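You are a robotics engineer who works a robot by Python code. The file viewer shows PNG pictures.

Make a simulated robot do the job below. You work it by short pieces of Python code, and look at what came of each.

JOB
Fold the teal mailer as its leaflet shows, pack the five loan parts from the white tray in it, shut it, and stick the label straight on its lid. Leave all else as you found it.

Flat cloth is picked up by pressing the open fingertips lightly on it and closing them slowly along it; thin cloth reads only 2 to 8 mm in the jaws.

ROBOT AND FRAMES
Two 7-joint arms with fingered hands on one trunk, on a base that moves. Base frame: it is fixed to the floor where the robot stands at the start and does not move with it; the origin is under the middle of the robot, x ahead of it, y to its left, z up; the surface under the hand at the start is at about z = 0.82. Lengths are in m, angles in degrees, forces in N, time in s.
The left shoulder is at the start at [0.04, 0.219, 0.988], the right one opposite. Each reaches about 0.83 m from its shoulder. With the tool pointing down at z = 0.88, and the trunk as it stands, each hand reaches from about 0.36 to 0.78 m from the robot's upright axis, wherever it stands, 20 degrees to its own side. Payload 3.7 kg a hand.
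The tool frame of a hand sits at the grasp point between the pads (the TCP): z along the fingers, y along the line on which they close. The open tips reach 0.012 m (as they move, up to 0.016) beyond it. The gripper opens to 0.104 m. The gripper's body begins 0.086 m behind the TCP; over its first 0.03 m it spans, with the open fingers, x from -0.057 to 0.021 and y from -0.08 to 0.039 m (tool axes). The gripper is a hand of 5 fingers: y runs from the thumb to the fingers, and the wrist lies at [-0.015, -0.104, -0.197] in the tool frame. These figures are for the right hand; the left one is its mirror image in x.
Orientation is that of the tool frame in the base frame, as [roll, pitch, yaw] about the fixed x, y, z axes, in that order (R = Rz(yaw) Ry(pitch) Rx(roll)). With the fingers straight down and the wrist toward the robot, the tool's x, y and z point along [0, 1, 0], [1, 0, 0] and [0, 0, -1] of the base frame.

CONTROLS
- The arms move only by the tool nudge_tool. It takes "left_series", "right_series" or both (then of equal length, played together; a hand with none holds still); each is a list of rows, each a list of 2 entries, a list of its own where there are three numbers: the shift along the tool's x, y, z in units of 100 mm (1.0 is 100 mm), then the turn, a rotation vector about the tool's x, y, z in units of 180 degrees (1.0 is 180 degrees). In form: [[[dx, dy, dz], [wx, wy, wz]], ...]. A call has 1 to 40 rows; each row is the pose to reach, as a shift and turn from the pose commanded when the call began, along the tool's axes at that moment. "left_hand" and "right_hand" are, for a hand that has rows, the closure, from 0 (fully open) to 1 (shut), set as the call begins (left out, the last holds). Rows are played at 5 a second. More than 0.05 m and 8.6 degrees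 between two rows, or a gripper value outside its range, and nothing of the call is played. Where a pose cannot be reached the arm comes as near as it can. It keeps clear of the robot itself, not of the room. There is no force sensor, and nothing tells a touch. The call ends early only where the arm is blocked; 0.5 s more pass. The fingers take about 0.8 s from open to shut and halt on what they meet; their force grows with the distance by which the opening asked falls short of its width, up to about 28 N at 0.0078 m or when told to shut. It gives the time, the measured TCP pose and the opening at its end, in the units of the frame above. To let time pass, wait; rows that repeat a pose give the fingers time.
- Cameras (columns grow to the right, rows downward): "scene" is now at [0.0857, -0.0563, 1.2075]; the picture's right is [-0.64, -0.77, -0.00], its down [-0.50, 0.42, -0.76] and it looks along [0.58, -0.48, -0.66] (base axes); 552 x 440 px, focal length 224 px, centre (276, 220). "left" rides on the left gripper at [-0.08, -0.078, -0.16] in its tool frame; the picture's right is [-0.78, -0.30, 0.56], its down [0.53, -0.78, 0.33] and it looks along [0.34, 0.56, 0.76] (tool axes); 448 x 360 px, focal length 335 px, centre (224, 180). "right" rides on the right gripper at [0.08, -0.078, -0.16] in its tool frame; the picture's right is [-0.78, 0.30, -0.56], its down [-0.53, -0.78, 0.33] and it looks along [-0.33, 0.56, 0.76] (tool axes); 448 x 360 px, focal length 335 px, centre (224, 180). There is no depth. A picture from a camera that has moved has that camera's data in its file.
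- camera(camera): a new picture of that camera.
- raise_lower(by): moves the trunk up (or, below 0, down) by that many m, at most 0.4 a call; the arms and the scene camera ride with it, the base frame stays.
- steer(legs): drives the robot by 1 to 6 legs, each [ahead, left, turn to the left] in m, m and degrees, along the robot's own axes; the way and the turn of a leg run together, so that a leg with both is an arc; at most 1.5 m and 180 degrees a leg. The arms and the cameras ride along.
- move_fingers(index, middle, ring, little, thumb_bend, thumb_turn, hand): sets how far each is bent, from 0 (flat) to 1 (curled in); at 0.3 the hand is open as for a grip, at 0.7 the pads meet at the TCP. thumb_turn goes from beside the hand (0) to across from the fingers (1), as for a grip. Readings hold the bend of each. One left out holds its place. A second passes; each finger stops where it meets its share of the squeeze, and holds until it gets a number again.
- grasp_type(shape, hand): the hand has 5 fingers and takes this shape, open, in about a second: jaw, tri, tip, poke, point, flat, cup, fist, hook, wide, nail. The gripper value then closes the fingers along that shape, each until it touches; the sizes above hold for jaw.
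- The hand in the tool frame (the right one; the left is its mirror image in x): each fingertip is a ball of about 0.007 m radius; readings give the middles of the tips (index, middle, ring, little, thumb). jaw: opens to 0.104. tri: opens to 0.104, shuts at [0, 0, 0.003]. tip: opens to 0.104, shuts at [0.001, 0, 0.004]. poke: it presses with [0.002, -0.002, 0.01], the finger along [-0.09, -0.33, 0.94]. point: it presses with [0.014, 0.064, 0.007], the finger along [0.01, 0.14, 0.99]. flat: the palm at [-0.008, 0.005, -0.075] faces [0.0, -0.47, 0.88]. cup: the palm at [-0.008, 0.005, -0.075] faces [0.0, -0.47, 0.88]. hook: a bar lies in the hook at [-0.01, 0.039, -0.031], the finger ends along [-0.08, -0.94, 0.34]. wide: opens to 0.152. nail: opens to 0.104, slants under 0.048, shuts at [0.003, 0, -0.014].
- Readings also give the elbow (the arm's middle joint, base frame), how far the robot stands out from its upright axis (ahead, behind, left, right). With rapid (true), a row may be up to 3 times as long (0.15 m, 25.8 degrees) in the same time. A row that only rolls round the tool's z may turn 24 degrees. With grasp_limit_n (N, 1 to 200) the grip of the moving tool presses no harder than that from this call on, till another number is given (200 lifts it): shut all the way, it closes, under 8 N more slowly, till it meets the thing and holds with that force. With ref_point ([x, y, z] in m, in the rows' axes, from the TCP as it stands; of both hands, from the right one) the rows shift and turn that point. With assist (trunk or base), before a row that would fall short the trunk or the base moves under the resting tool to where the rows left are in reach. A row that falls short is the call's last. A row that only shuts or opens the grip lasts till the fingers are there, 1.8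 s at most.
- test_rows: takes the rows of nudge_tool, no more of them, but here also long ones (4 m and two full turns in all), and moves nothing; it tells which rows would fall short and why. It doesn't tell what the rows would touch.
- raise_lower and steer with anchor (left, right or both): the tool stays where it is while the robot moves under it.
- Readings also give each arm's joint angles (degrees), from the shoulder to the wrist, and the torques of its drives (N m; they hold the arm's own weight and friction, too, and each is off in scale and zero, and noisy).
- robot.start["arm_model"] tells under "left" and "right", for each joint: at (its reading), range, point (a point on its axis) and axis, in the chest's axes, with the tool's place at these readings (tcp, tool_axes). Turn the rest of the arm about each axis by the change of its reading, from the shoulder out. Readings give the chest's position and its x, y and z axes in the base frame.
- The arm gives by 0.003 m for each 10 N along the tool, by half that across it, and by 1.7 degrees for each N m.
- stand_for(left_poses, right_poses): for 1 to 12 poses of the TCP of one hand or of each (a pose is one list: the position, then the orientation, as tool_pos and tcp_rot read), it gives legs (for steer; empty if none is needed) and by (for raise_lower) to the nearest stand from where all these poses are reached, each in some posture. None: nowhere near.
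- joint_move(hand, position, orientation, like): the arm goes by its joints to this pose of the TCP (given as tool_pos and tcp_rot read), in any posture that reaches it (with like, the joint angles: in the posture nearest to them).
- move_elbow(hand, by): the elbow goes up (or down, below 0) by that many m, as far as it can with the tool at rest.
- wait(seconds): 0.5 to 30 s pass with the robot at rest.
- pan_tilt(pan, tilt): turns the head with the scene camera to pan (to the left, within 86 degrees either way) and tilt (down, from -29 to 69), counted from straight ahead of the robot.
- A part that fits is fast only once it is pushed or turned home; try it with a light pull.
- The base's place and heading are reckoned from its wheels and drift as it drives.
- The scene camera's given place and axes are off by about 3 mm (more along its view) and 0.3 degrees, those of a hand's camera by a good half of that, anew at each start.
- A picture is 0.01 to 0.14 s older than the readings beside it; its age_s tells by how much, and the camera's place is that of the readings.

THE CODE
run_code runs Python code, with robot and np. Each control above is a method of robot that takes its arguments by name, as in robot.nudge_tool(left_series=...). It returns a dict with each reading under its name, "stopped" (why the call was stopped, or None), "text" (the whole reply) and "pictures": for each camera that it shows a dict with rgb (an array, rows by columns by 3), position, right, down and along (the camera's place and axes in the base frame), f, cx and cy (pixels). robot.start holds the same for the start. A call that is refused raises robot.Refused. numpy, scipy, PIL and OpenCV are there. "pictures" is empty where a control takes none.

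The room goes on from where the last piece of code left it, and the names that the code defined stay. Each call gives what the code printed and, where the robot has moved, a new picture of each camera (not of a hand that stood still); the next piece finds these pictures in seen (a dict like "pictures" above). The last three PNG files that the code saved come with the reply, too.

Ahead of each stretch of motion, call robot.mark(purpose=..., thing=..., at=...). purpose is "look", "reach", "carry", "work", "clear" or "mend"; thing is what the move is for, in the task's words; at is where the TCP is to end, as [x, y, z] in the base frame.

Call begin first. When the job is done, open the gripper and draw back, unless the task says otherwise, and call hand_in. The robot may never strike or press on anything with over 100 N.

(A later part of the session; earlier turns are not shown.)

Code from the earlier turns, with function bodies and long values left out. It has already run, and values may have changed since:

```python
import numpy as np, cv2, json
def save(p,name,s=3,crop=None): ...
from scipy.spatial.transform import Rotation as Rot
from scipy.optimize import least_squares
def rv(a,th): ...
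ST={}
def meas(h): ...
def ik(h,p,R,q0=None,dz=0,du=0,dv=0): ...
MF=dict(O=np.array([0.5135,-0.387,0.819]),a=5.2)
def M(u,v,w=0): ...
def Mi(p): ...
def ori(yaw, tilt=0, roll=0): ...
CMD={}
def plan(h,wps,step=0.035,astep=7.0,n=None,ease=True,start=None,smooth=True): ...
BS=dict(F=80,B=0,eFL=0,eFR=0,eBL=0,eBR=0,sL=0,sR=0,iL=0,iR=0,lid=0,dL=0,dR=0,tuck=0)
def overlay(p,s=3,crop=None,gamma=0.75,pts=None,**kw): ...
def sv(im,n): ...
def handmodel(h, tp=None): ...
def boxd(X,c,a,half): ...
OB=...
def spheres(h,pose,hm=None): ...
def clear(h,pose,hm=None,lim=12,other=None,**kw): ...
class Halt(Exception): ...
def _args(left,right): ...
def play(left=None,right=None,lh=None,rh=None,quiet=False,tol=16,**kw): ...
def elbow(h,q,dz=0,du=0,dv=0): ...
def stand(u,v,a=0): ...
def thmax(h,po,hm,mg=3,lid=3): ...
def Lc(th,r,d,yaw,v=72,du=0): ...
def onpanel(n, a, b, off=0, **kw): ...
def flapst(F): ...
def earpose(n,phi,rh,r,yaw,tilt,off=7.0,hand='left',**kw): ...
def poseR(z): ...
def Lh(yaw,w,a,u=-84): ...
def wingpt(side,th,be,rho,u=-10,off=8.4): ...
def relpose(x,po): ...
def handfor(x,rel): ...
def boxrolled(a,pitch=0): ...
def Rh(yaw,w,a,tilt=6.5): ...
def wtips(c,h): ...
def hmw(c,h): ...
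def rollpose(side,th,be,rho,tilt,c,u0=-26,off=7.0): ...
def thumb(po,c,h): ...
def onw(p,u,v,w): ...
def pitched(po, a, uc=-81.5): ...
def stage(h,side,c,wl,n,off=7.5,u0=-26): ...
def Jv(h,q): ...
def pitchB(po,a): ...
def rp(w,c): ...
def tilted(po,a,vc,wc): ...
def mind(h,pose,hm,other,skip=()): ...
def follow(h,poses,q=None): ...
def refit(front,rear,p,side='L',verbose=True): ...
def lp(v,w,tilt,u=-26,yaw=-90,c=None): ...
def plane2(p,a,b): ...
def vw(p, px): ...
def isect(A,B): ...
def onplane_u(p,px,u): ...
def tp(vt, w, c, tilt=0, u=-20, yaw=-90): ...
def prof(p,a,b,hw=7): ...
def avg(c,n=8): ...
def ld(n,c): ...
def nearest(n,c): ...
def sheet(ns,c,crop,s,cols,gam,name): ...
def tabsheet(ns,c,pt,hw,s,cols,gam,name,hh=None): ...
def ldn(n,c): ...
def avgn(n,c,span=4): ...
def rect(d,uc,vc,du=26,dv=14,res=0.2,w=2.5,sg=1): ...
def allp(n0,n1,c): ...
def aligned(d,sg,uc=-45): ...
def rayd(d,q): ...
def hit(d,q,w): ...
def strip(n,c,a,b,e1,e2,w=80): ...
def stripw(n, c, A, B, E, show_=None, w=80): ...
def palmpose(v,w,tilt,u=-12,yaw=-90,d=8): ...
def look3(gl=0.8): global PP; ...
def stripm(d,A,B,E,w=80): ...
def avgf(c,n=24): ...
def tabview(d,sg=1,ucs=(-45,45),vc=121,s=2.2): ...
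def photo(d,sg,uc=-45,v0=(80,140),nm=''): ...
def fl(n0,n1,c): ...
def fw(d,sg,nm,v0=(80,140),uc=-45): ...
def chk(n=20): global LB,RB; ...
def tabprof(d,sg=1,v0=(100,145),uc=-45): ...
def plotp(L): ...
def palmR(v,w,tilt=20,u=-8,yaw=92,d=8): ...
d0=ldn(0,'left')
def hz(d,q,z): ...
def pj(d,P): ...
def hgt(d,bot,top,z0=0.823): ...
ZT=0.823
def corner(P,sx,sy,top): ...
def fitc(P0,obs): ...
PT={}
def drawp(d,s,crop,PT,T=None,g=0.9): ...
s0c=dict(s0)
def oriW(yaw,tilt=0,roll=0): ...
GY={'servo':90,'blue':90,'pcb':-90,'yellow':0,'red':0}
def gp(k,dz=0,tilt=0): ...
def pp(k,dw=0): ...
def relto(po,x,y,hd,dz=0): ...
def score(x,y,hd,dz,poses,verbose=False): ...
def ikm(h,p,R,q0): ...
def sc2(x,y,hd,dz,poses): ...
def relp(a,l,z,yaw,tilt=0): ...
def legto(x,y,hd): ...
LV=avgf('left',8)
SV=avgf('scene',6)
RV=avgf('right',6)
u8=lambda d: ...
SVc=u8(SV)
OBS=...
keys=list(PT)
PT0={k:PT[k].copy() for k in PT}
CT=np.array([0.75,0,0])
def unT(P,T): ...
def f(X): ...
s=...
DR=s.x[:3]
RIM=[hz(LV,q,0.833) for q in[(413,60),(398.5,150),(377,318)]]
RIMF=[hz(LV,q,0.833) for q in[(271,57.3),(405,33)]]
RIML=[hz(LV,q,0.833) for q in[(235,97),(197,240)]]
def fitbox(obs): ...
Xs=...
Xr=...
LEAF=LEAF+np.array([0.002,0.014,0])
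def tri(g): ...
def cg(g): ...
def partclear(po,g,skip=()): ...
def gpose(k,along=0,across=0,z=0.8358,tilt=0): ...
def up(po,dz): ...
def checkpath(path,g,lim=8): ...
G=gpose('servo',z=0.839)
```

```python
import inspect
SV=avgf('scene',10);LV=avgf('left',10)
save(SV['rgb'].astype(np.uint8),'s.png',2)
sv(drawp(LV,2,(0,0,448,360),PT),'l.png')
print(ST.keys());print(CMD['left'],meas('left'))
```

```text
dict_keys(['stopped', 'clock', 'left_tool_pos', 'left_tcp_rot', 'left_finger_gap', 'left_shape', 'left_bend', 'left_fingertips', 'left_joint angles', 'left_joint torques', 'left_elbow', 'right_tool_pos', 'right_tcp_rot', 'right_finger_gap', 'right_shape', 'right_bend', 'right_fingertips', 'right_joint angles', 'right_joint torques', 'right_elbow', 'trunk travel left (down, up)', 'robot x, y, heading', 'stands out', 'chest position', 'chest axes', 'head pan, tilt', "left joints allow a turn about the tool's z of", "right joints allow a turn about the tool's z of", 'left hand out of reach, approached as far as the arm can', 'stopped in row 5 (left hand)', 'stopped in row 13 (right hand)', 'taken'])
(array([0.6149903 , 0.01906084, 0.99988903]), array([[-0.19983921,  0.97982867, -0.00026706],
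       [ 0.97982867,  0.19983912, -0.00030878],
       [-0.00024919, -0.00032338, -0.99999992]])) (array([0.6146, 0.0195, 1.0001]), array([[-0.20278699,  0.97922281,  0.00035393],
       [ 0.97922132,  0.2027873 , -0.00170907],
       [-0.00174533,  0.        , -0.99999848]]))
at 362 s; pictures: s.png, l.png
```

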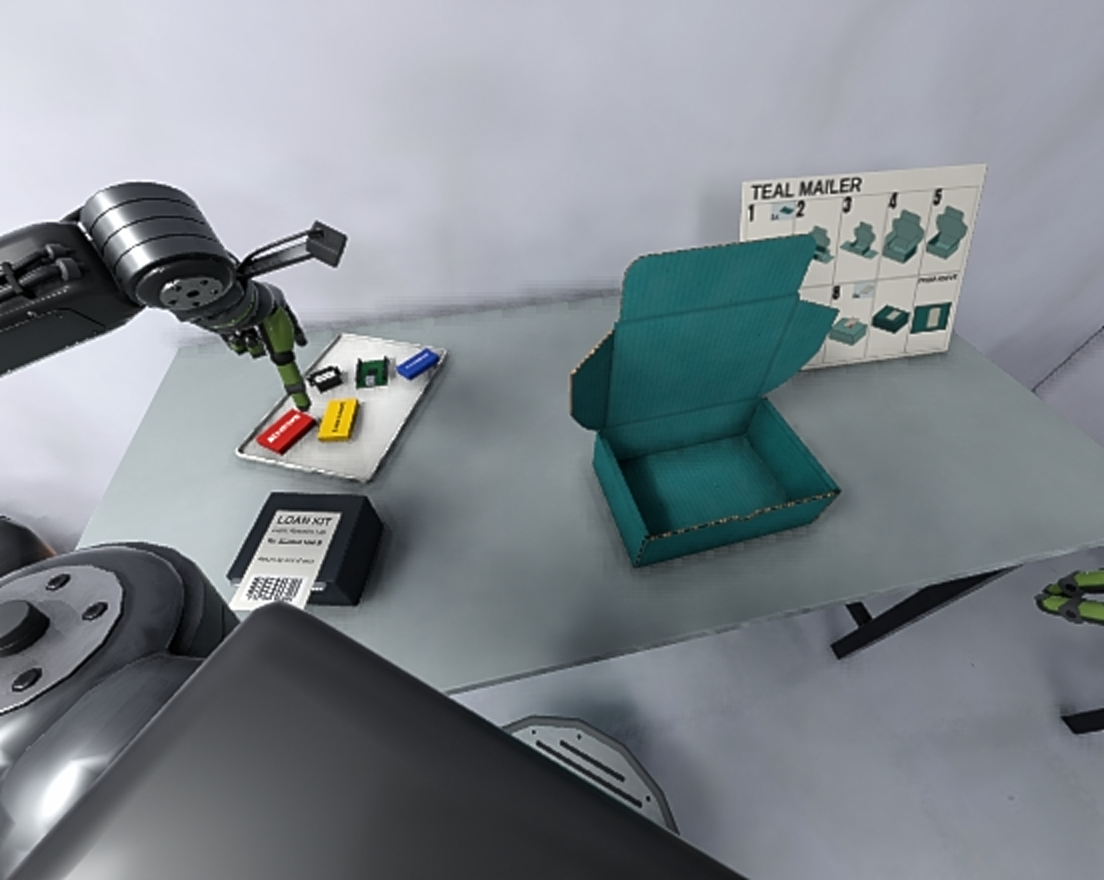

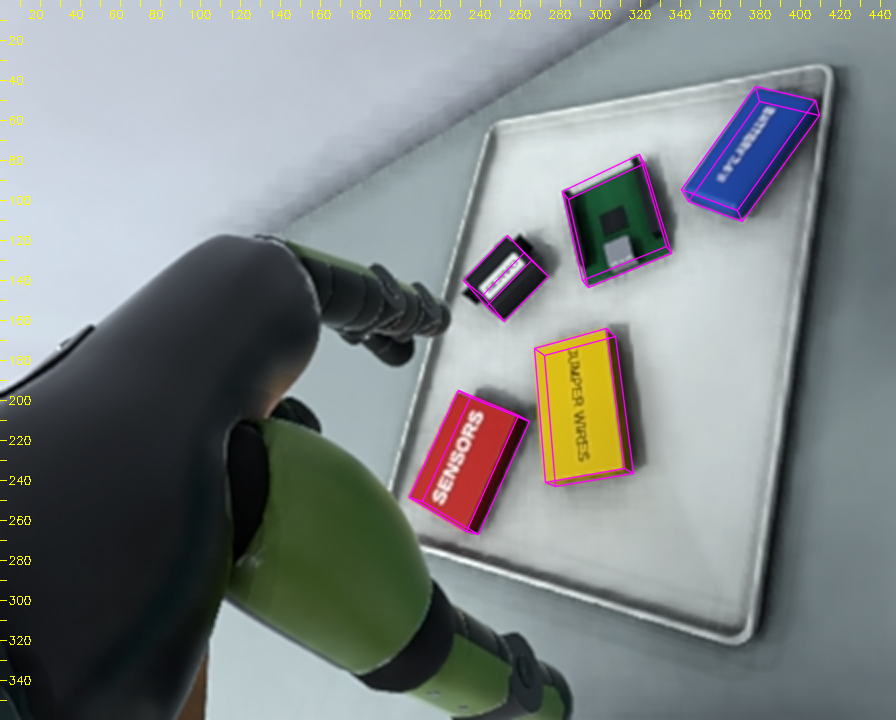

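```python
def chk(po,g,lim=14):
    s_=clear('left',po,handmodel('left',tri(g)),lim=lim)
    return ', '.join(x for x in s_.split(', ') if x and '-base' not in x and '-table' not in x and '-e' not in x and '-sL' not in x and '-sR' not in x)
for nm,u,v,yaw,g,w in [('servo',-35,-57,0,38,19),('servo',-30,-57,0,38,19),('blue',24,-41,0,45,16),('blue',20,-41,0,45,16),('pcb',0,4,-90,61,16),('pcb',-5,4,-90,61,16),('red',5,53,0,81,16),('yel',5,53,0,90,30),('yel',0,53,0,90,30)]:
    for dz in(0,30,60,90):
        print(nm,u,v,dz,chk((M(u,v,w+dz),ori(yaw)),g))
po=gpose('servo',z=0.839);print(partclear(po,46))
```

```text
servo -35 -57 0 th-F -8
servo -35 -57 30 th-F -7
servo -35 -57 60 th-F 6
servo -35 -57 90 
servo -30 -57 0 th-F -3
servo -30 -57 30 th-F -2
servo -30 -57 60 th-F 10
servo -30 -57 90 
blue 24 -41 0 idx-B 8, mid-B 1, idx-lid 13, palm-lid 10, mid-lid 8
blue 24 -41 30 idx-B 9, mid-B 2, idx-lid 8, palm-lid 9, mid-lid 2
blue 24 -41 60 mid-B 10, idx-lid 8, palm-lid 9, mid-lid 1
blue 24 -41 90 idx-lid 8, palm-lid 9, mid-lid 1
blue 20 -41 0 idx-B 12, mid-B 5, palm-lid 14, mid-lid 12
blue 20 -41 30 idx-B 13, mid-B 6, idx-lid 12, palm-lid 13, mid-lid 6
blue 20 -41 60 mid-B 14, idx-lid 12, palm-lid 13, mid-lid 5
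blue 20 -41 90 idx-lid 12, palm-lid 13, mid-lid 5
pcb 0 4 0 wrist-dL 8
pcb 0 4 30 wrist-dL 11
pcb 0 4 60 
pcb 0 4 90 wrist-tuck 14
pcb -5 4 0 wrist-dL 13
pcb -5 4 30 
pcb -5 4 60 
pcb -5 4 90 
red 5 53 0 mid-B 12, lit-iL 13
red 5 53 30 mid-B 12, mid-lid 12
red 5 53 60 mid-lid 12
red 5 53 90 mid-lid 11
yel 5 53 0 mid-B 11, mid-lid 14
yel 5 53 30 mid-B 11, mid-lid 11
yel 5 53 60 mid-lid 10
yel 5 53 90 mid-lid 10
yel 0 53 0 th-F 11
yel 0 53 30 th-F 12
yel 0 53 60 
yel 0 53 90 
['th-servo 9.0', 'mid-rimL 8.4']
at 362 s; pictures: none, as the robot has not moved
```

```python
print('yellow',partclear(gpose('yellow',tilt=1.5),93))
print('red',partclear(gpose('red',tilt=1.5),86,skip=('yellow',)))
print('servo',partclear(gpose('servo',z=0.839),46,skip=('yellow','red')))
for al in(8,12,15): print('pcb',al,partclear(gpose('pcb',along=al),63,skip=('yellow','red','servo')))
for al in(-10,-16,-20): print('blue',al,partclear(gpose('blue',along=al),46,skip=('yellow','red','servo','pcb')))
PLC={'yellow':(2,-75,16,90),'red':(2,-75,29,82),'servo':(0,54,19,38),'pcb':(0,1,16,61),'blue':(2,-48,43,45)}
for nm,(u,v,w,g) in PLC.items():
    for dz in(0,30,60,90):
        print(nm,dz,chk((M(u,v,w+dz),ori(0)),g))
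def carry(p0,u,v,w,tilt=0):
    wps=[up(p0,60),((p0[0]+np.array([0.45,-0.20,0.965]))/2*[1,1,0]+[0,0,0.95],Rot.from_matrix(np.array([p0[1],ori(0,tilt)])).mean().as_matrix()),(M(-35,190,140),ori(0,tilt)),(M(-28,max(v+30,70),128),ori(0,tilt)),(M(u-3,v+4,100),ori(0,tilt)),(M(u,v,70),ori(0,tilt)),(M(u,v,w),ori(0,tilt))]
    return wps
p0=gpose('yellow',tilt=1.5)
P=plan('left',carry(p0,2,-75,16,1.5),start=p0);print(len(P));checkpath(P,80,12)
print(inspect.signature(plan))
for po in P: print(Mi(po[0]).round(0),end=' ')
```

```text
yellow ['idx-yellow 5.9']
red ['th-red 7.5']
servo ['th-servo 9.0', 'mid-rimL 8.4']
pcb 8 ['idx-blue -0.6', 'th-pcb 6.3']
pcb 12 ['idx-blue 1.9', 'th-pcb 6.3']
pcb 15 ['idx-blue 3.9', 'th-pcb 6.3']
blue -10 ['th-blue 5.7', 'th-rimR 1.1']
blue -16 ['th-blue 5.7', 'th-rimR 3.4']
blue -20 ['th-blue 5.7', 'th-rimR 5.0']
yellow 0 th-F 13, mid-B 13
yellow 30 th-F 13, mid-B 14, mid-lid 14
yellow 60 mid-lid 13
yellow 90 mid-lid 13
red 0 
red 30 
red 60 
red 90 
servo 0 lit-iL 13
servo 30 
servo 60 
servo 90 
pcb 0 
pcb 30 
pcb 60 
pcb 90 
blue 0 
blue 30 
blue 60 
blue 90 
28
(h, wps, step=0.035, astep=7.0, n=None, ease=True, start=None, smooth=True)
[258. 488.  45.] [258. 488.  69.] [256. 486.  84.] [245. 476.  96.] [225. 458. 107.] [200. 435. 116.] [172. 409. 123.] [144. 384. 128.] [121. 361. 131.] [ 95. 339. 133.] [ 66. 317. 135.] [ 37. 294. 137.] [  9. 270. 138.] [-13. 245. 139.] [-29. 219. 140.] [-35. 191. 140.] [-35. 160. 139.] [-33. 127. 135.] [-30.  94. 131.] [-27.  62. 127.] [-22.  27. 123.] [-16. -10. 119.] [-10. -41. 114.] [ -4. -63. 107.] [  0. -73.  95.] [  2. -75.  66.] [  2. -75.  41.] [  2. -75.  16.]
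at 362 s; pictures: none, as the robot has not moved
```

```python
p0=gpose('yellow',tilt=1.5)
robot.mark(purpose='reach',thing='loan part: yellow jumper wires box',at=p0[0].round(4).tolist())
P=plan('left',[(p0[0]+[-0.012,-0.002,0.075],p0[1]),up(p0,28)])
play(left=P,lh=cg(93))
LV=avgf('left',8);sv(drawp(LV,2,(0,0,448,360),PT),'l.png')
print(ST['left_fingertips'])
```

```text
left M [258.3 488.1  43.7] err [ 0.4  0.2 -0.1] aerr 0.3 gap 0.0934 q [68.6, 102.9, -88.4, 113.0, 50.9, -46.3, 62.7] tq [2.26, 5.79, 7.41, 1.16, -0.57, 0.47, -0.12]
[[-0.009, 0.053, 0.0041], [0.009, 0.0539, 0.0038], [0.0249, -0.0065, -0.0548], [0.0358, -0.0082, -0.0626], [-0.0003, -0.055, 0.0026]]
at 364 s; pictures: scene, left, l.png
```

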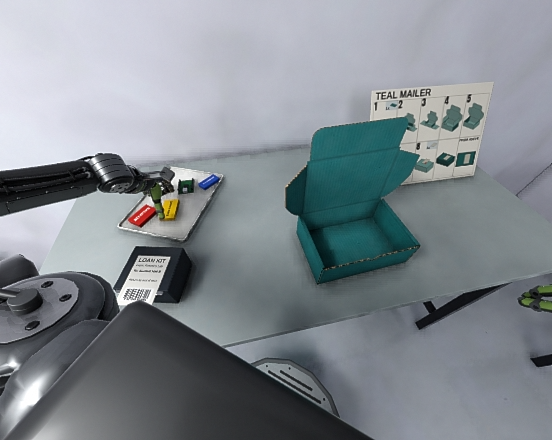

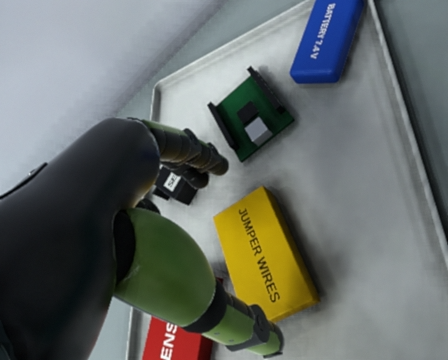

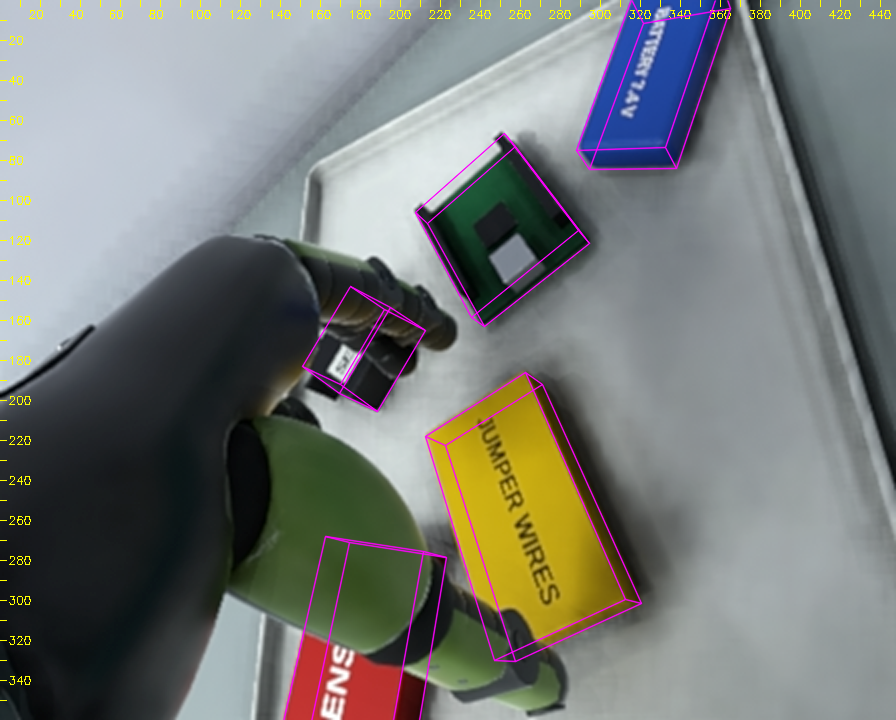

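```python
p0=gpose('yellow',tilt=0.7)
play(left=plan('left',[p0],n=3),quiet=True)
r=play(left=[p0],lh=1.0,grasp_limit_n=10)
print(ST['left_fingertips'],ST['left_bend'])
```

```text
left M [258.2 487.   16. ] err [ 0.3 -0.9  0.2] aerr 0.4 gap 0.0774 q [66.7, 100.8, -91.5, 111.0, 46.8, -42.7, 66.5] tq [2.85, 6.27, 7.73, 1.29, -0.42, 0.46, -0.2]
[[-0.0091, 0.0433, 0.0035], [0.0084, 0.0439, 0.0044], [0.0261, -0.0076, -0.0554], [0.0358, -0.0082, -0.0626], [0.0002, -0.0477, 0.0029]] [0.42, 0.42, 0.95, 0.96, 0.38, 0.99]
at 366 s; pictures: scene, left
```

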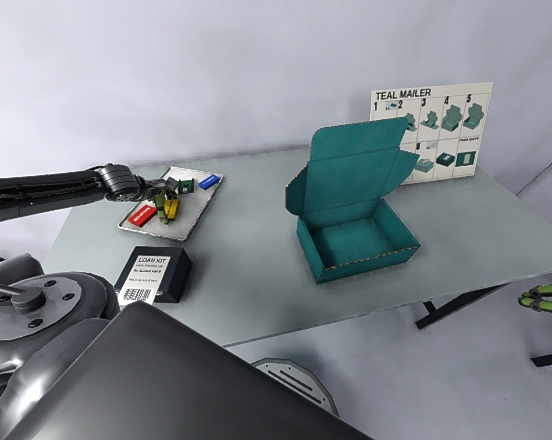

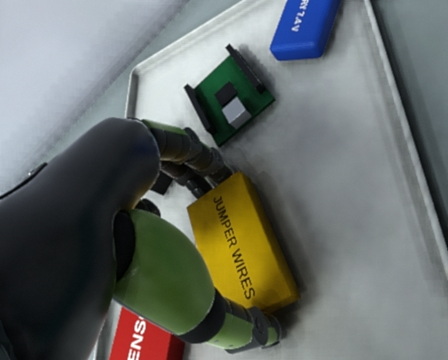

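```python
robot.mark(purpose='carry',thing='loan part: yellow jumper wires box',at=M(2,-75,16).round(4).tolist())
wps=carry(p0,2,-75,16,0.7)[:-2]
P=plan('left',wps);print(len(P))
play(left=P)
LV=avgf('left',10);sv(overlay({**LV,'rgb':LV['rgb'].astype(np.uint8)},2,None,0.6),'l.png')
save(((LV['rgb']/255)**0.6*255).astype(np.uint8),'l2.png',2)
```

```text
25
left hand would fall short: row 10, 11, 12, 13, 14, 15, 16, 17 (row 10: joint 4 at its end (1 is at the shoulder); short by 0.035 m and 1.0 degrees; another posture of the arm reaches the last pose; with assist the robot looks for a place from which the rows are in reach)
left fingertips at the last pose, as now bent (base frame): [[0.492, -0.535, 0.918], [0.492, -0.517, 0.918], [0.44, -0.501, 0.977], [0.439, -0.49, 0.983], [0.401, -0.527, 0.918]]
Traceback (most recent call last):
  File "code273", line 4, in <module>
    play(left=P)
    ~~~~^^^^^^^^
  File "code42", line 16, in play
    if 'fall short' in t and 'assist' not in kw: print(t);raise Halt('not played')
                                                          ^^^^^^^^^^^^^^^^^^^^^^^^
Halt: not played
at 366 s; pictures: scene
```

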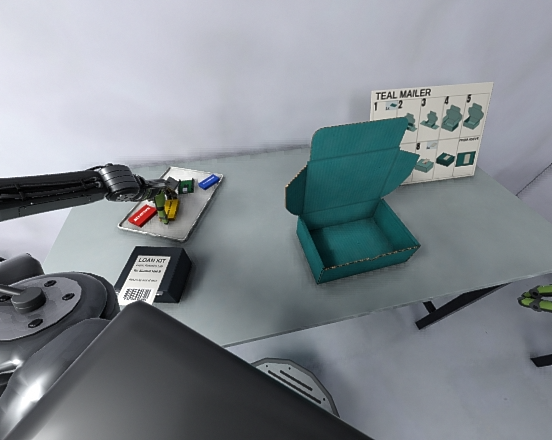

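```python
def qpath(P,h='left',q0=None,pr=True):
    q=np.array(q0 if q0 is not None else ST[h+'_joint angles'],float);out=[]
    for po in P:
        q,e,a=ik(h,po[0],po[1],q);out.append(np.r_[q,e])
        if pr: print(Mi(po[0]).round(0),q.round(0),'%.0f'%e,'elb',np.round(elbow(h,q),2))
    return np.array(out)
def carry(p0,u,v,w,tilt=0,y0=0):
    return [up(p0,60),(M(130,330,128),ori((y0+15)/2 if y0<0 else max(15,y0*0.8),tilt)),(M(20,240,135),ori(22,tilt)),(M(-28,150,132),ori(15,tilt)),(M(-20,max(v+20,40),120),ori(4,tilt)),(M(u-3,v+4,98),ori(0,tilt)),(M(u,v,70),ori(0,tilt)),(M(u,v,w),ori(0,tilt))]
P=plan('left',carry(p0,2,-75,16,0.7,-8));qpath(P);checkpath(P,80,14)
print(robot.test_rows(**_args(P,None))['text'][:300])
```

```text
[258. 488.  44.] [ 68. 103. -87. 113.  52. -47.  62.] 0 elb [0.41 0.27 1.16]
[258. 488.  69.] [ 70. 104. -84. 114.  56. -50.  58.] 0 elb [0.4  0.27 1.16]
[257. 486.  82.] [ 70. 104. -82. 115.  58. -53.  58.] 0 elb [0.4  0.27 1.16]
[249. 476.  93.] [ 71. 104. -81. 117.  57. -58.  61.] 0 elb [0.4  0.27 1.16]
[235. 457. 102.] [ 72. 102. -79. 121.  55. -63.  66.] 0 elb [0.41 0.27 1.16]
[216. 433. 110.] [ 73. 100. -77. 126.  54. -71.  72.] 0 elb [0.42 0.26 1.15]
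[194. 404. 117.] [ 74.  95. -76. 131.  53. -79.  80.] 0 elb [0.44 0.25 1.14]
[169. 373. 122.] [ 75.  89. -75. 135.  52. -88.  87.] 0 elb [0.46 0.22 1.14]
[144. 345. 126.] [ 76.  82. -75. 138.  52. -97.  95.] 0 elb [0.49 0.19 1.13]
[122. 322. 129.] [  77.   74.  -74.  139.   54. -106.  103.] 0 elb [0.51 0.16 1.12]
[ 96. 302. 131.] [  82.   66.  -79.  140.   57. -114.  115.] 0 elb [0.53 0.12 1.12]
[ 69. 283. 133.] [  98.   58.  -96.  141.   66. -114.  132.] 0 elb [0.55 0.07 1.16]
[ 43. 263. 134.] [ 104.   48. -102.  139.   74. -114.  145.] 0 elb [0.55 0.02 1.19]
[ 21. 241. 135.] [ 106.   39. -103.  136.   81. -114.  156.] 0 elb [ 0.55 -0.02  1.2 ]
[  0. 214. 135.] [ 105.   32. -102.  133.   83. -114.  158.] 0 elb [ 0.55 -0.06  1.21]
[-18. 185. 134.] [ 104.   25. -101.  129.   84. -114.  159.] 0 elb [ 0.54 -0.1   1.21]
[-28. 155. 132.] [ 104.   20. -101.  124.   83. -113.  157.] 0 elb [ 0.53 -0.12  1.21]
[-27. 124. 130.] [ 103.   17. -101.  119.   81. -111.  152.] 0 elb [ 0.52 -0.14  1.21]
[-25.  93. 127.] [ 103.   14. -102.  113.   78. -109.  146.] 0 elb [ 0.51 -0.16  1.2 ]
[-22.  62. 123.] [ 102.   10. -103.  107.   75. -106.  140.] 0 elb [ 0.5  -0.17  1.2 ]
[-19.  31. 119.] [ 102.    7. -103.  100.   73. -104.  135.] 0 elb [ 0.49 -0.19  1.2 ]
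[-14.  -4. 115.] [ 101.    3. -104.   91.   72. -101.  130.] 0 elb [ 0.48 -0.21  1.19]
[ -9. -37. 111.] [ 100.   -2. -104.   82.   71.  -99.  124.] 0 elb [ 0.46 -0.23  1.19]
[ -4. -62. 104.] [  98.   -5. -105.   74.   70.  -96.  120.] 0 elb [ 0.45 -0.24  1.18]
[  0. -73.  93.] [  97.   -7. -106.   71.   69.  -94.  118.] 0 elb [ 0.44 -0.25  1.17]
[  2. -75.  65.] [  94.   -7. -108.   69.   67.  -92.  119.] 0 elb [ 0.44 -0.25  1.15]
[  2. -75.  40.] [  91.   -8. -109.   67.   65.  -90.  120.] 0 elb [ 0.44 -0.25  1.14]
[  2. -75.  16.] [  89.   -9. -111.   66.   64.  -89.  120.] 0 elb [ 0.44 -0.25  1.13]
every row is in reach
left fingertips at the last pose, as now bent (base frame): [[0.495, -0.539, 0.834], [0.495, -0.521, 0.834], [0.444, -0.505, 0.893], [0.442, -0.494, 0.899], [0.404, -0.531, 0.834]]
at 366 s; pictures: scene
```

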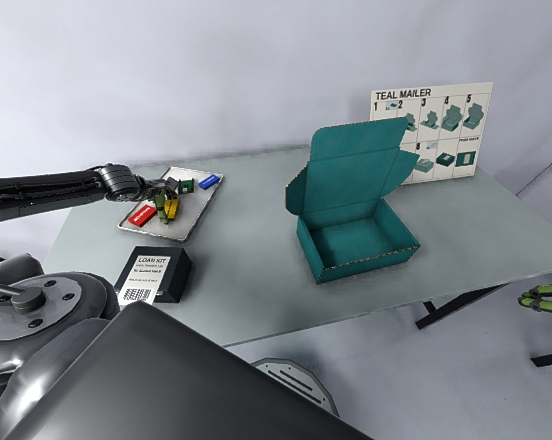

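```python
def carry(p0,u,v,w,tilt=0,y0=0,ym=10,tm=-8,A=(150,315),B=(35,228),wm=125):
    return [up(p0,58),(M(*A,wm-5),ori(y0*0.4+ym*0.6,tilt+tm*0.7)),(M(*B,wm),ori(ym,tilt+tm)),(M(-26,150,wm),ori(ym*0.5,tilt+tm*0.5)),(M(-20,max(v+20,40),115),ori(0,tilt)),(M(u-3,v+4,98),ori(0,tilt)),(M(u,v,70),ori(0,tilt)),(M(u,v,w),ori(0,tilt))]
for kw in [dict(ym=10,tm=0),dict(ym=0,tm=0),dict(ym=5,tm=-8),dict(ym=0,tm=-10),dict(ym=0,tm=-10,B=(25,235)),dict(ym=-10,tm=-12,B=(25,235))]:
    P=plan('left',carry(p0,2,-75,16,0.7,-8,**kw));Q=qpath(P,pr=False)
    print(kw,len(P),'q4max %.0f q6min %.0f q7max %.0f err %.0f'%(Q[:,3].max(),Q[:,5].min(),Q[:,6].max(),Q[:,7].max()),robot.test_rows(**_args(P,None))['text'][:40]);checkpath(P,80,14)
```

```text
{'ym': 10, 'tm': 0} 27 q4max 138 q6min -114 q7max 148 err 0 every row is in reach
left fingertips at
14 [ -3. 193. 125.] idx-dL 8, palm-dL 12
15 [-23. 165. 125.] mid-dL 8
{'ym': 0, 'tm': 0} 27 q4max 140 q6min -114 q7max 142 err 0 every row is in reach
left fingertips at
14 [ -3. 193. 125.] idx-dL 3, palm-dL 9
15 [-23. 165. 125.] mid-dL 5
{'ym': 5, 'tm': -8} 27 q4max 136 q6min -114 q7max 141 err 0 every row is in reach
left fingertips at
14 [ -3. 193. 125.] idx-dL 5, palm-dL 5
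15 [-23. 165. 125.] mid-dL 4
{'ym': 0, 'tm': -10} 27 q4max 136 q6min -114 q7max 137 err 0 every row is in reach
left fingertips at
14 [ -3. 193. 125.] idx-dL 2, palm-dL 2
15 [-23. 165. 125.] palm-dL 14, mid-dL 2
{'ym': 0, 'tm': -10, 'B': (25, 235)} 27 q4max 138 q6min -114 q7max 137 err 0 every row is in reach
left fingertips at
14 [ -6. 199. 125.] idx-dL 8, palm-dL 9
15 [-23. 168. 125.] idx-dL 14, mid-dL 3
{'ym': -10, 'tm': -12, 'B': (25, 235)} 27 q4max 138 q6min -114 q7max 131 err 0 every row is in reach
left fingertips at
14 [ -6. 199. 125.] idx-dL 2, palm-dL 4
15 [-23. 168. 125.] palm-dL 11, mid-dL 0
at 366 s; pictures: scene
```

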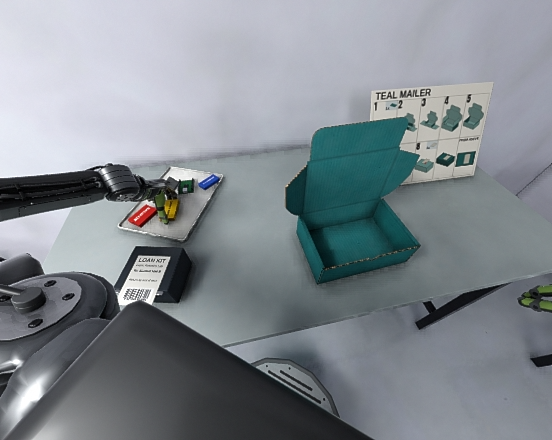

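```python
def carry(p0,u,v,w,tilt=0,y0=0,ym=20,tm=-4,A=(135,330),B=(18,242),wm=122):
    return [up(p0,58),(M(*A,wm-5),ori(y0*0.4+ym*0.6,tilt+tm*0.7)),(M(*B,wm),ori(ym,tilt+tm)),(M(-35,155,wm),ori(ym*0.65,tilt+tm*0.5)),(M(-22,max(v+20,40),115),ori(3,tilt)),(M(u-3,v+4,98),ori(0,tilt)),(M(u,v,70),ori(0,tilt)),(M(u,v,w),ori(0,tilt))]
P=plan('left',carry(p0,2,-75,16,0.7,-8)[:-2]);Q=qpath(P,pr=False)
t=robot.test_rows(**_args(P,None))['text']
print(len(P),'q4max %.0f q6min %.0f q7max %.0f err %.0f'%(Q[:,3].max(),Q[:,5].min(),Q[:,6].max(),Q[:,7].max()),t[:40]);checkpath(P,80,16)
if 'every row' in t:
    play(left=P)
    LV=avgf('left',10);sv(overlay({**LV,'rgb':LV['rgb'].astype(np.uint8)},2,None,0.6),'l.png')
    save(((LV['rgb']/255)**0.6*255).astype(np.uint8),'l2.png',2)
```

```text
25 q4max 139 q6min -114 q7max 157 err 0 every row is in reach
left fingertips at
left M [ -0.2 -70.6  99.5] err [0.8 0.4 1.5] aerr 0.1 gap 0.0766 q [95.8, -4.5, -102.8, 72.9, 66.1, -96.6, 117.9] tq [14.29, 1.71, 6.68, 0.07, -0.73, -0.35, -0.13]
at 372 s; pictures: scene, left, l.png, l2.png
```

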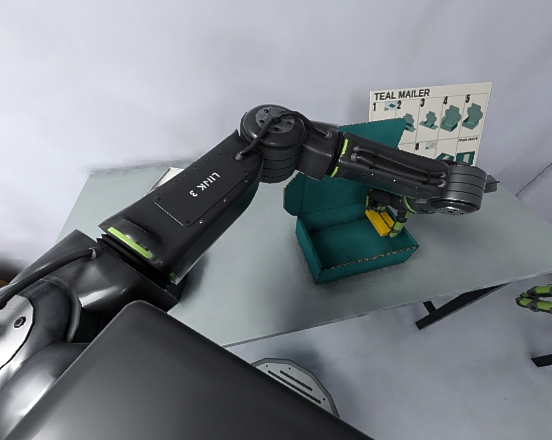

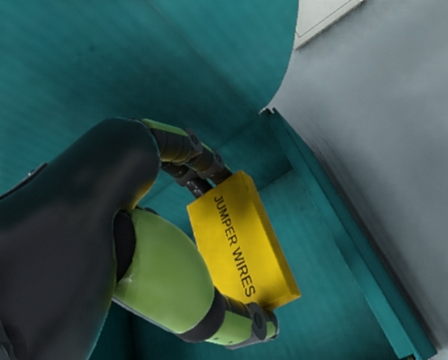

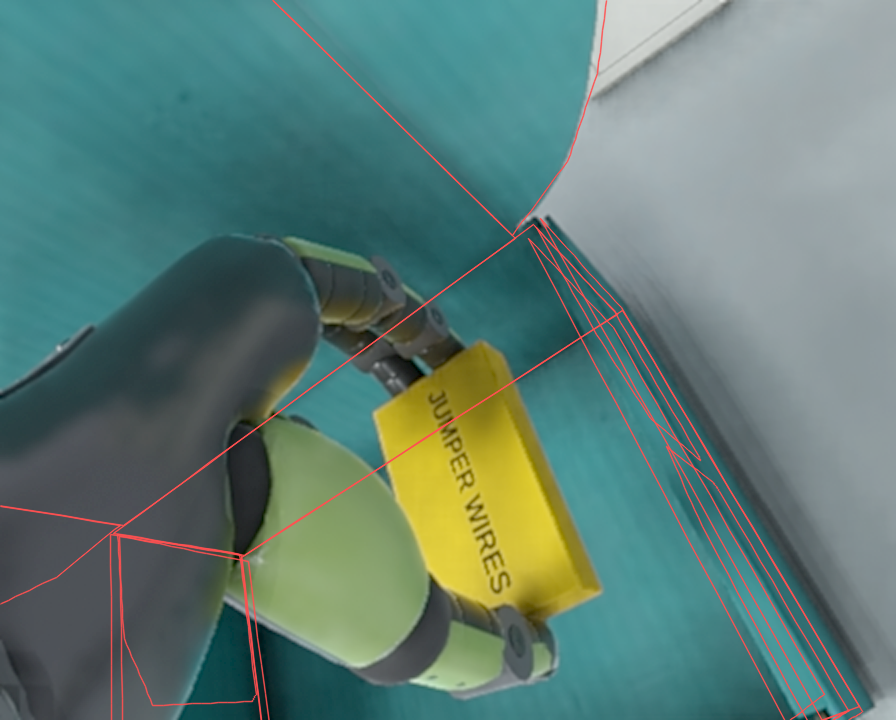

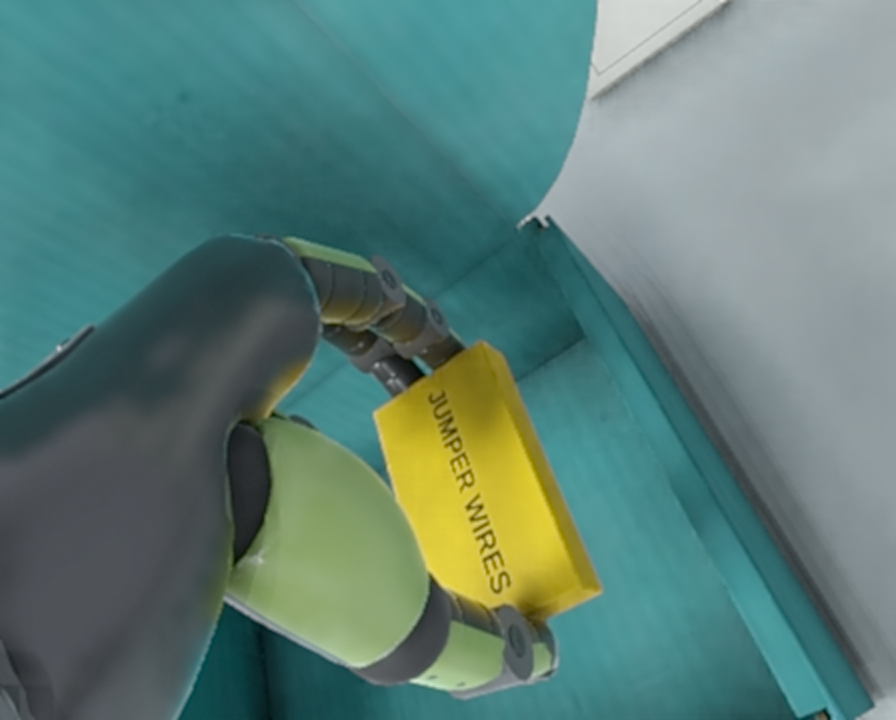

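```python
pl=(M(2,-75,16),ori(0,0.7))
play(left=plan('left',[(M(2,-75,70),pl[1]),pl],step=0.025))
robot.mark(purpose='clear',thing='loan part: yellow jumper wires box',at=M(0,-72,98).round(4).tolist())
play(left=[pl],lh=cg(89))
LV=avgf('left',6);save(LV['rgb'].astype(np.uint8),'l.png',2)
print(ST['left_fingertips'])
def back(p0,u,v,tilt=0,y0=0,hov=28,**kw):
    w_=carry(p0,u,v,0,tilt,y0,**kw)[:-1][::-1]
    return w_[:-1]+[(p0[0]+[-0.008,-0.008,0.066],p0[1]),up(p0,hov)]
p0=gpose('red',tilt=0.7)
P=plan('left',back(p0,2,-75,0.7,-39.5));Q=qpath(P,pr=False)
t=robot.test_rows(**_args(P,None))['text']
print(len(P),'q4max %.0f q6min %.0f q7max %.0f err %.0f'%(Q[:,3].max(),Q[:,5].min(),Q[:,6].max(),Q[:,7].max()),t[:200]);checkpath(P,89,14)
```

```text
left M [  2.6 -77.3  18.9] err [ 0.6 -2.3  2.9] aerr 0.1 gap 0.0766 q [79.0, -5.3, -94.9, 67.3, 47.0, -98.0, 114.3] tq [14.25, -0.41, 6.19, 1.57, -0.66, -0.17, -0.17]
left M [  2.9 -77.3  19.2] err [ 0.9 -2.3  3.2] aerr 0.1 gap 0.0891 q [79.0, -5.3, -95.0, 67.3, 47.1, -98.0, 114.3] tq [13.76, -0.42, 6.31, 1.77, -0.72, -0.25, -0.16]
[[-0.0083, 0.052, 0.0037], [0.0095, 0.0505, 0.0037], [0.025, -0.0061, -0.0566], [0.036, -0.0081, -0.0625], [-0.0001, -0.0523, 0.0026]]
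29 q4max 140 q6min -114 q7max 157 err 0 every row is in reach
left fingertips at the last pose, as now bent (base frame): [[0.728, 0.071, 0.861], [0.738, 0.086, 0.861], [0.704, 0.135, 0.921], [0.709, 0.145, 0.927], [0.652, 0.145, 0.86]]
0 [  2. -75.  40.] th-F 13
at 375 s; pictures: scene, left, l.png
```

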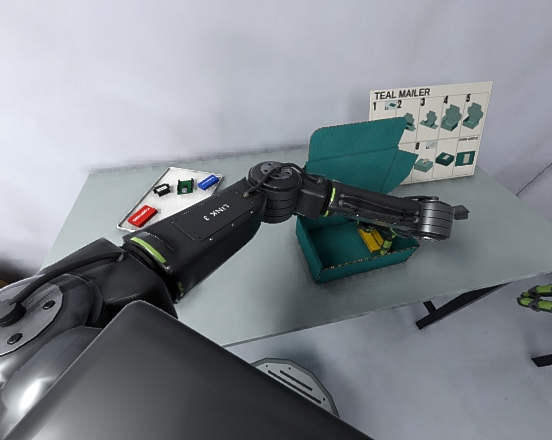

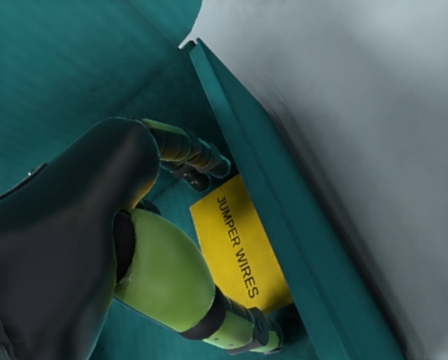

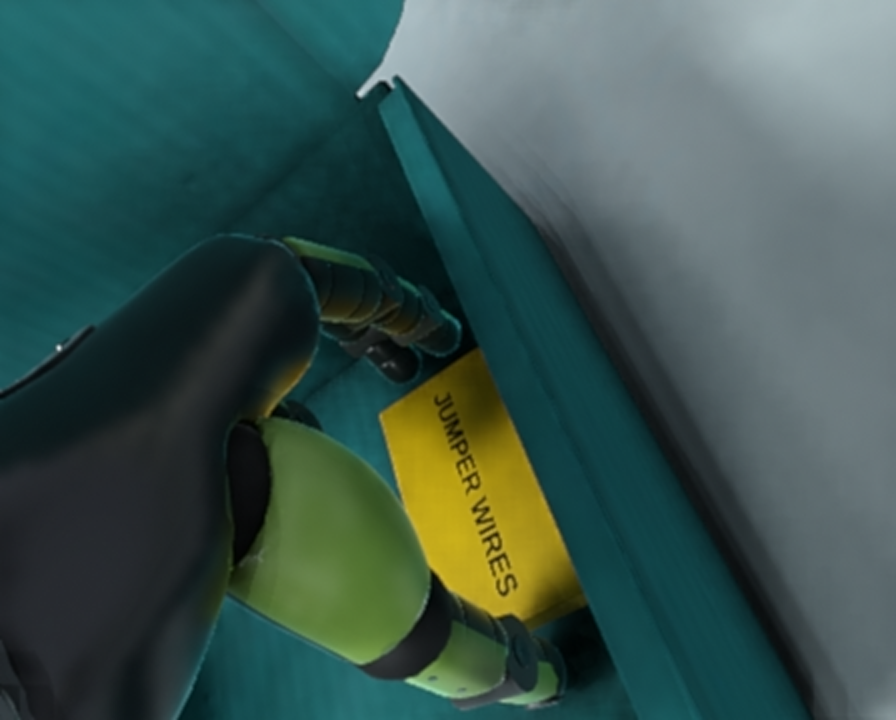

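```python
robot.mark(purpose='reach',thing='loan part: red sensors box',at=p0[0].round(4).tolist())
play(left=P,lh=cg(87))
LV=avgf('left',8);sv(drawp(LV,2,(0,0,448,360),{k:v for k,v in PT.items() if k!='yellow'}),'l.png')
SV=avgf('scene',8);sv(overlay({**SV,'rgb':SV['rgb'].astype(np.uint8)},4,(260,100,460,300),0.6),'s.png')
```

```text
left M [251.3 562.5  43.4] err [-0.5 -1.1 -0.4] aerr 0.3 gap 0.0871 q [122.8, 117.9, -120.4, 96.5, 88.0, -55.1, -20.6] tq [0.44, -7.26, 7.8, 2.82, 0.18, 0.77, -0.12]
at 382 s; pictures: scene, left, l.png, s.png
```

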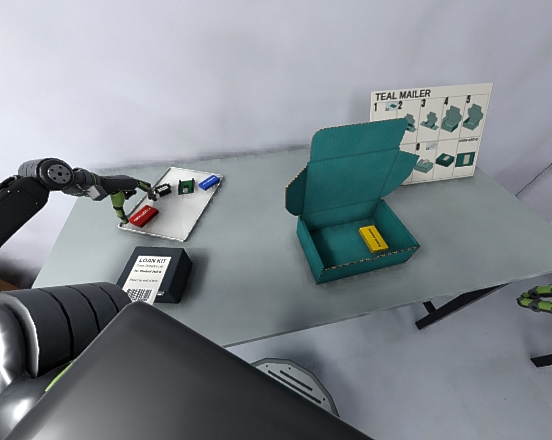

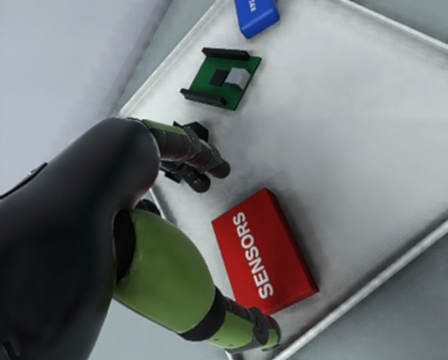

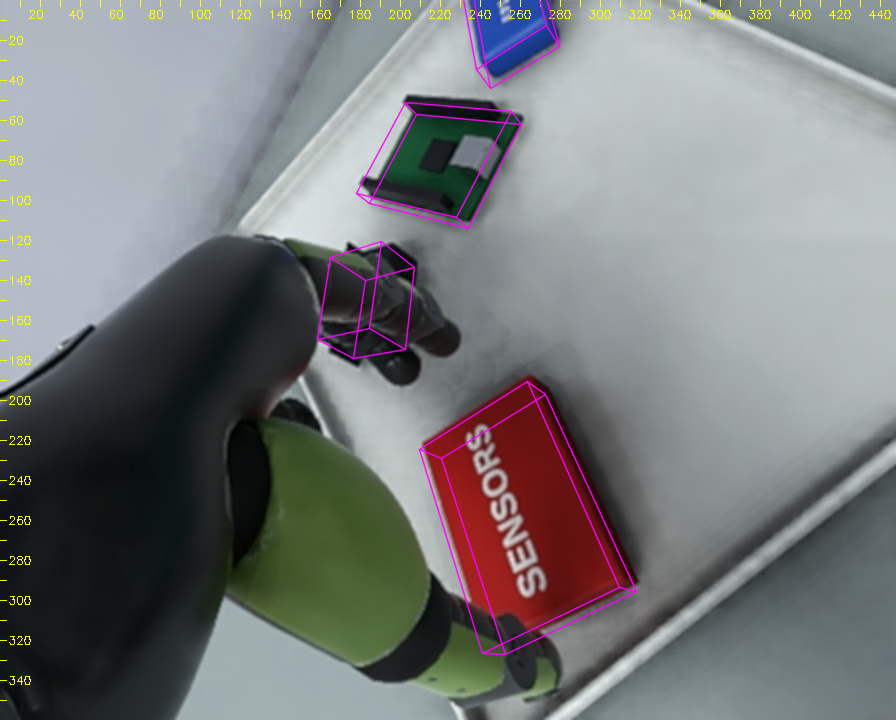

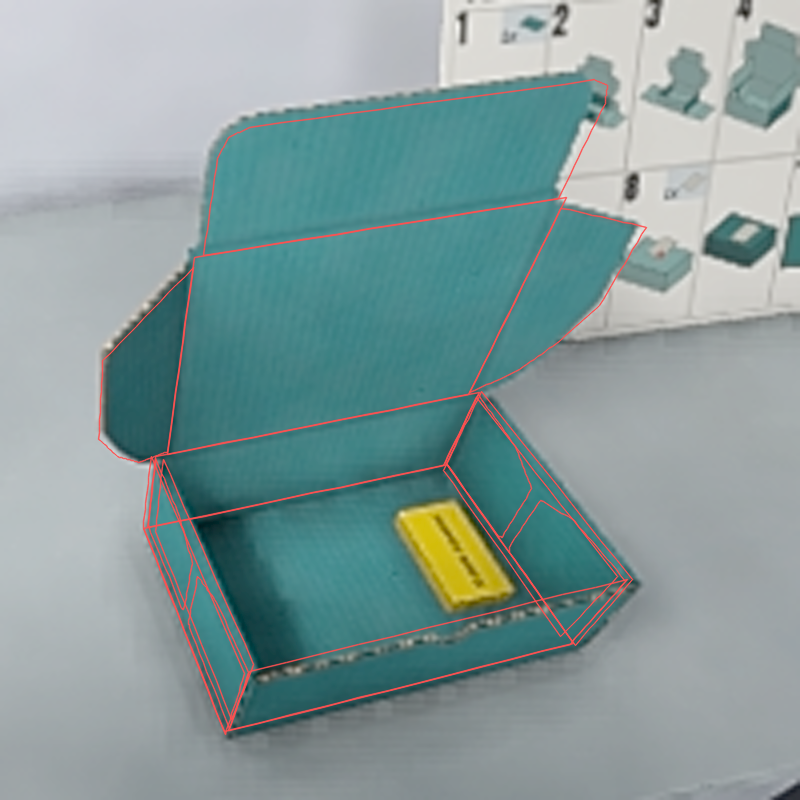

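```python
print(RIM,RIML)
zr=RIM[0][2]
a,b=hz(LV,(277,359),zr),hz(LV,(447,222),zr)
th=p0[0]+p0[1]@np.array(ST['left_fingertips'][4])
e=(b-a)/np.linalg.norm(b-a);D=th-a;D[2]=0;print(a,b,th,np.linalg.norm(D-(D@e)*e)*1000)
```

```text
[array([ 0.80023432, -0.12916992,  0.833     ]), array([ 0.71155336, -0.08273679,  0.833     ]), array([ 0.57236946, -0.01466525,  0.833     ])] [array([0.87889716, 0.07484923, 0.833     ]), array([0.69599792, 0.16481973, 0.833     ])]
[0.65457742 0.15626695 0.833     ] [0.60412464 0.05493604 0.833     ] [0.6534166  0.14347125 0.83307831] 4.664030729098231
at 382 s; pictures: none, as the robot has not moved
```

```python
p0=gpose('red',along=6,across=4,tilt=0.7,z=0.8362)
play(left=plan('left',[up(p0,18),p0],n=4))
r=play(left=[p0],lh=1.0,grasp_limit_n=10)
print(ST['left_fingertips'],ST['left_bend'])
```

```text
left M [260.7 561.1  16.8] err [ 1.7 -1.7  0.6] aerr 0.3 gap 0.0871 q [123.5, 116.3, -126.4, 93.3, 89.4, -49.7, -22.5] tq [0.57, -6.6, 7.95, 2.99, 0.16, 0.76, -0.14]
left M [260.6 561.3  16.8] err [ 1.6 -1.5  0.6] aerr 0.3 gap 0.0672 q [123.5, 116.3, -126.3, 93.3, 89.4, -49.7, -22.5] tq [0.78, -7.3, 8.02, 2.9, 0.24, 0.73, -0.15]
[[-0.0079, 0.0394, 0.0039], [0.0093, 0.0406, 0.0039], [0.0246, -0.0076, -0.0603], [0.0362, -0.0081, -0.0661], [0.0001, -0.043, 0.0024]] [0.45, 0.45, 0.99, 1.0, 0.44, 0.99]
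at 385 s; pictures: scene, left
```

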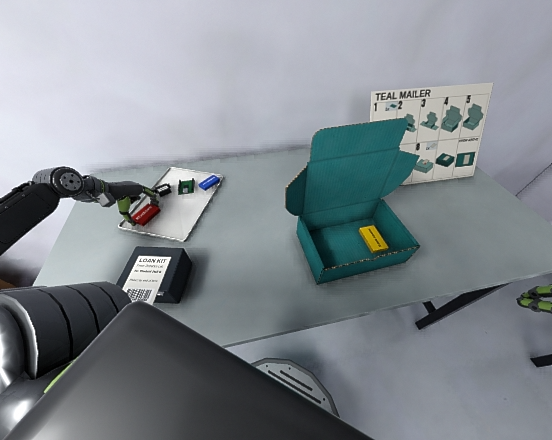

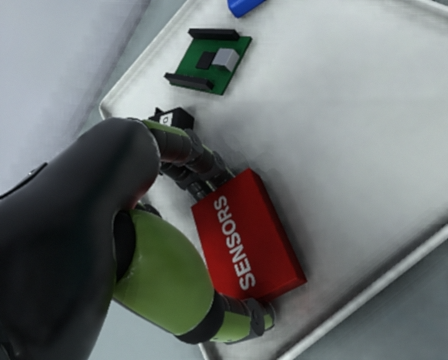

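```python
def go(P,g,**kw):
    Q=qpath(P,pr=False);t=robot.test_rows(**_args(P,None))['text']
    print(len(P),'q4max %.0f q6min %.0f q7max %.0f err %.0f'%(Q[:,3].max(),Q[:,5].min(),Q[:,6].max(),Q[:,7].max()),t.split('\n')[0][:250]);checkpath(P,g,10)
    if 'every row' not in t: raise Halt('not played')
    return play(left=P,**kw)
tg=(2,-71,27.5)
robot.mark(purpose='carry',thing='loan part: red sensors box',at=M(*tg).round(4).tolist())
P=plan('left',carry(p0,*tg,0.7,-39.5))
P=P[:-1]+[up(P[-1],9),P[-1]]
go(P,70)
LV=avgf('left',6);save(LV['rgb'].astype(np.uint8),'l.png',2)
```

```text
30 q4max 140 q6min -105 q7max 158 err 0 every row is in reach
left M [  3.6 -74.   28.8] err [ 1.6 -3.   1.3] aerr 0.1 gap 0.0661 q [83.9, -4.8, -98.5, 69.3, 53.2, -97.2, 116.2] tq [13.27, 0.21, 6.14, 1.45, -0.59, -0.18, -0.12]
at 391 s; pictures: scene, left, l.png
```

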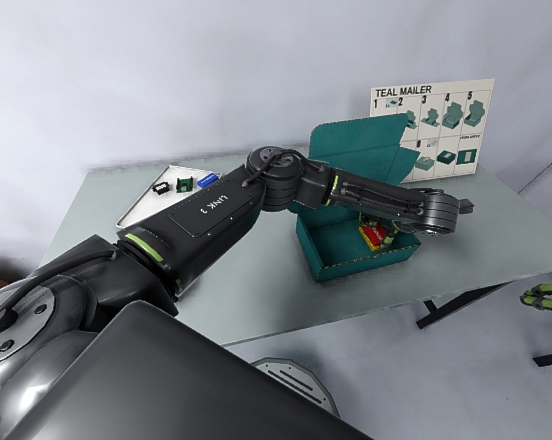

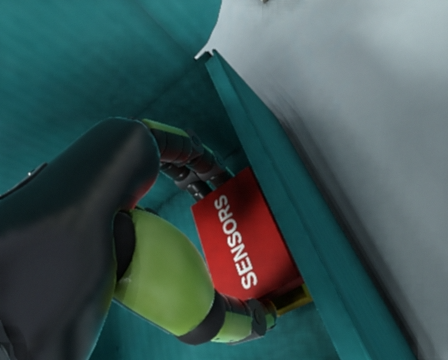

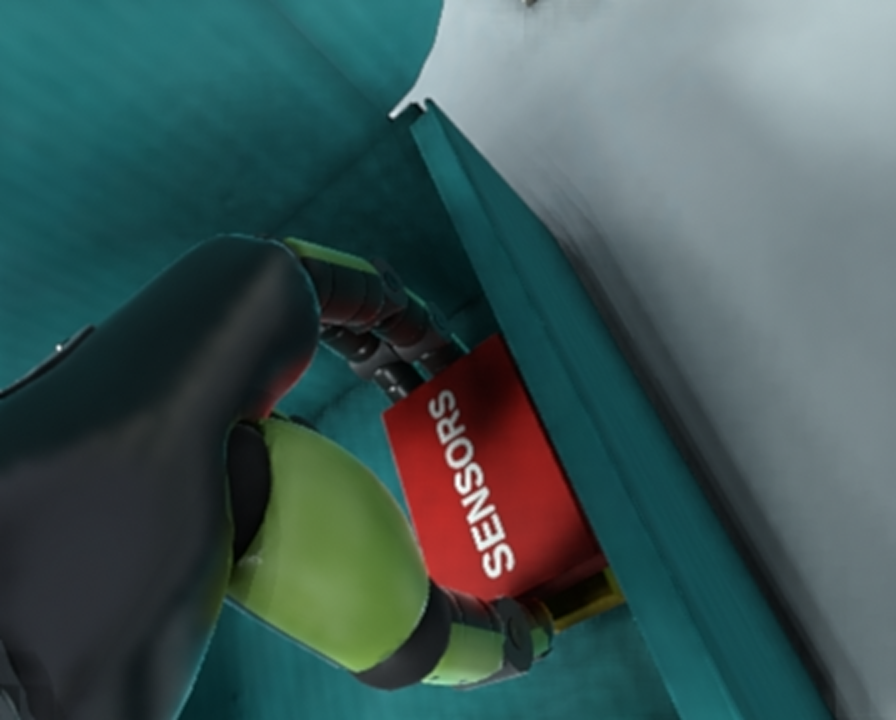

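```python
robot.mark(purpose='clear',thing='loan part: red sensors box',at=M(0,-68,98).round(4).tolist())
play(left=[CMD['left']],lh=cg(80),quiet=True)
p0=gpose('servo',z=0.839,tilt=0.7)
robot.mark(purpose='reach',thing='loan part: servo',at=p0[0].round(4).tolist())
w_=back(p0,2,-71,0.7,24.8,hov=42);w_[-2]=(p0[0]+[-0.015,-0.012,0.072],p0[1])
go(plan('left',w_),80)
LV=avgf('left',8);sv(drawp(LV,2,(0,0,448,360),{k:v for k,v in PT.items() if k not in('yellow','red')}),'l.png')
SV=avgf('scene',8);sv(overlay({**SV,'rgb':SV['rgb'].astype(np.uint8)},4,(260,100,460,300),0.6),'s.png')
```

```text
28 q4max 138 q6min -114 q7max 157 err 0 every row is in reach
left M [355.8 512.8  59.4] err [-0.4  0.5 -1.6] aerr 0.2 gap 0.0793 q [112.5, 86.3, -123.8, 89.9, 53.7, -67.5, 79.3] tq [5.62, -5.02, 7.67, 0.84, -0.74, 0.09, -0.12]
at 400 s; pictures: scene, left, l.png, s.png
```

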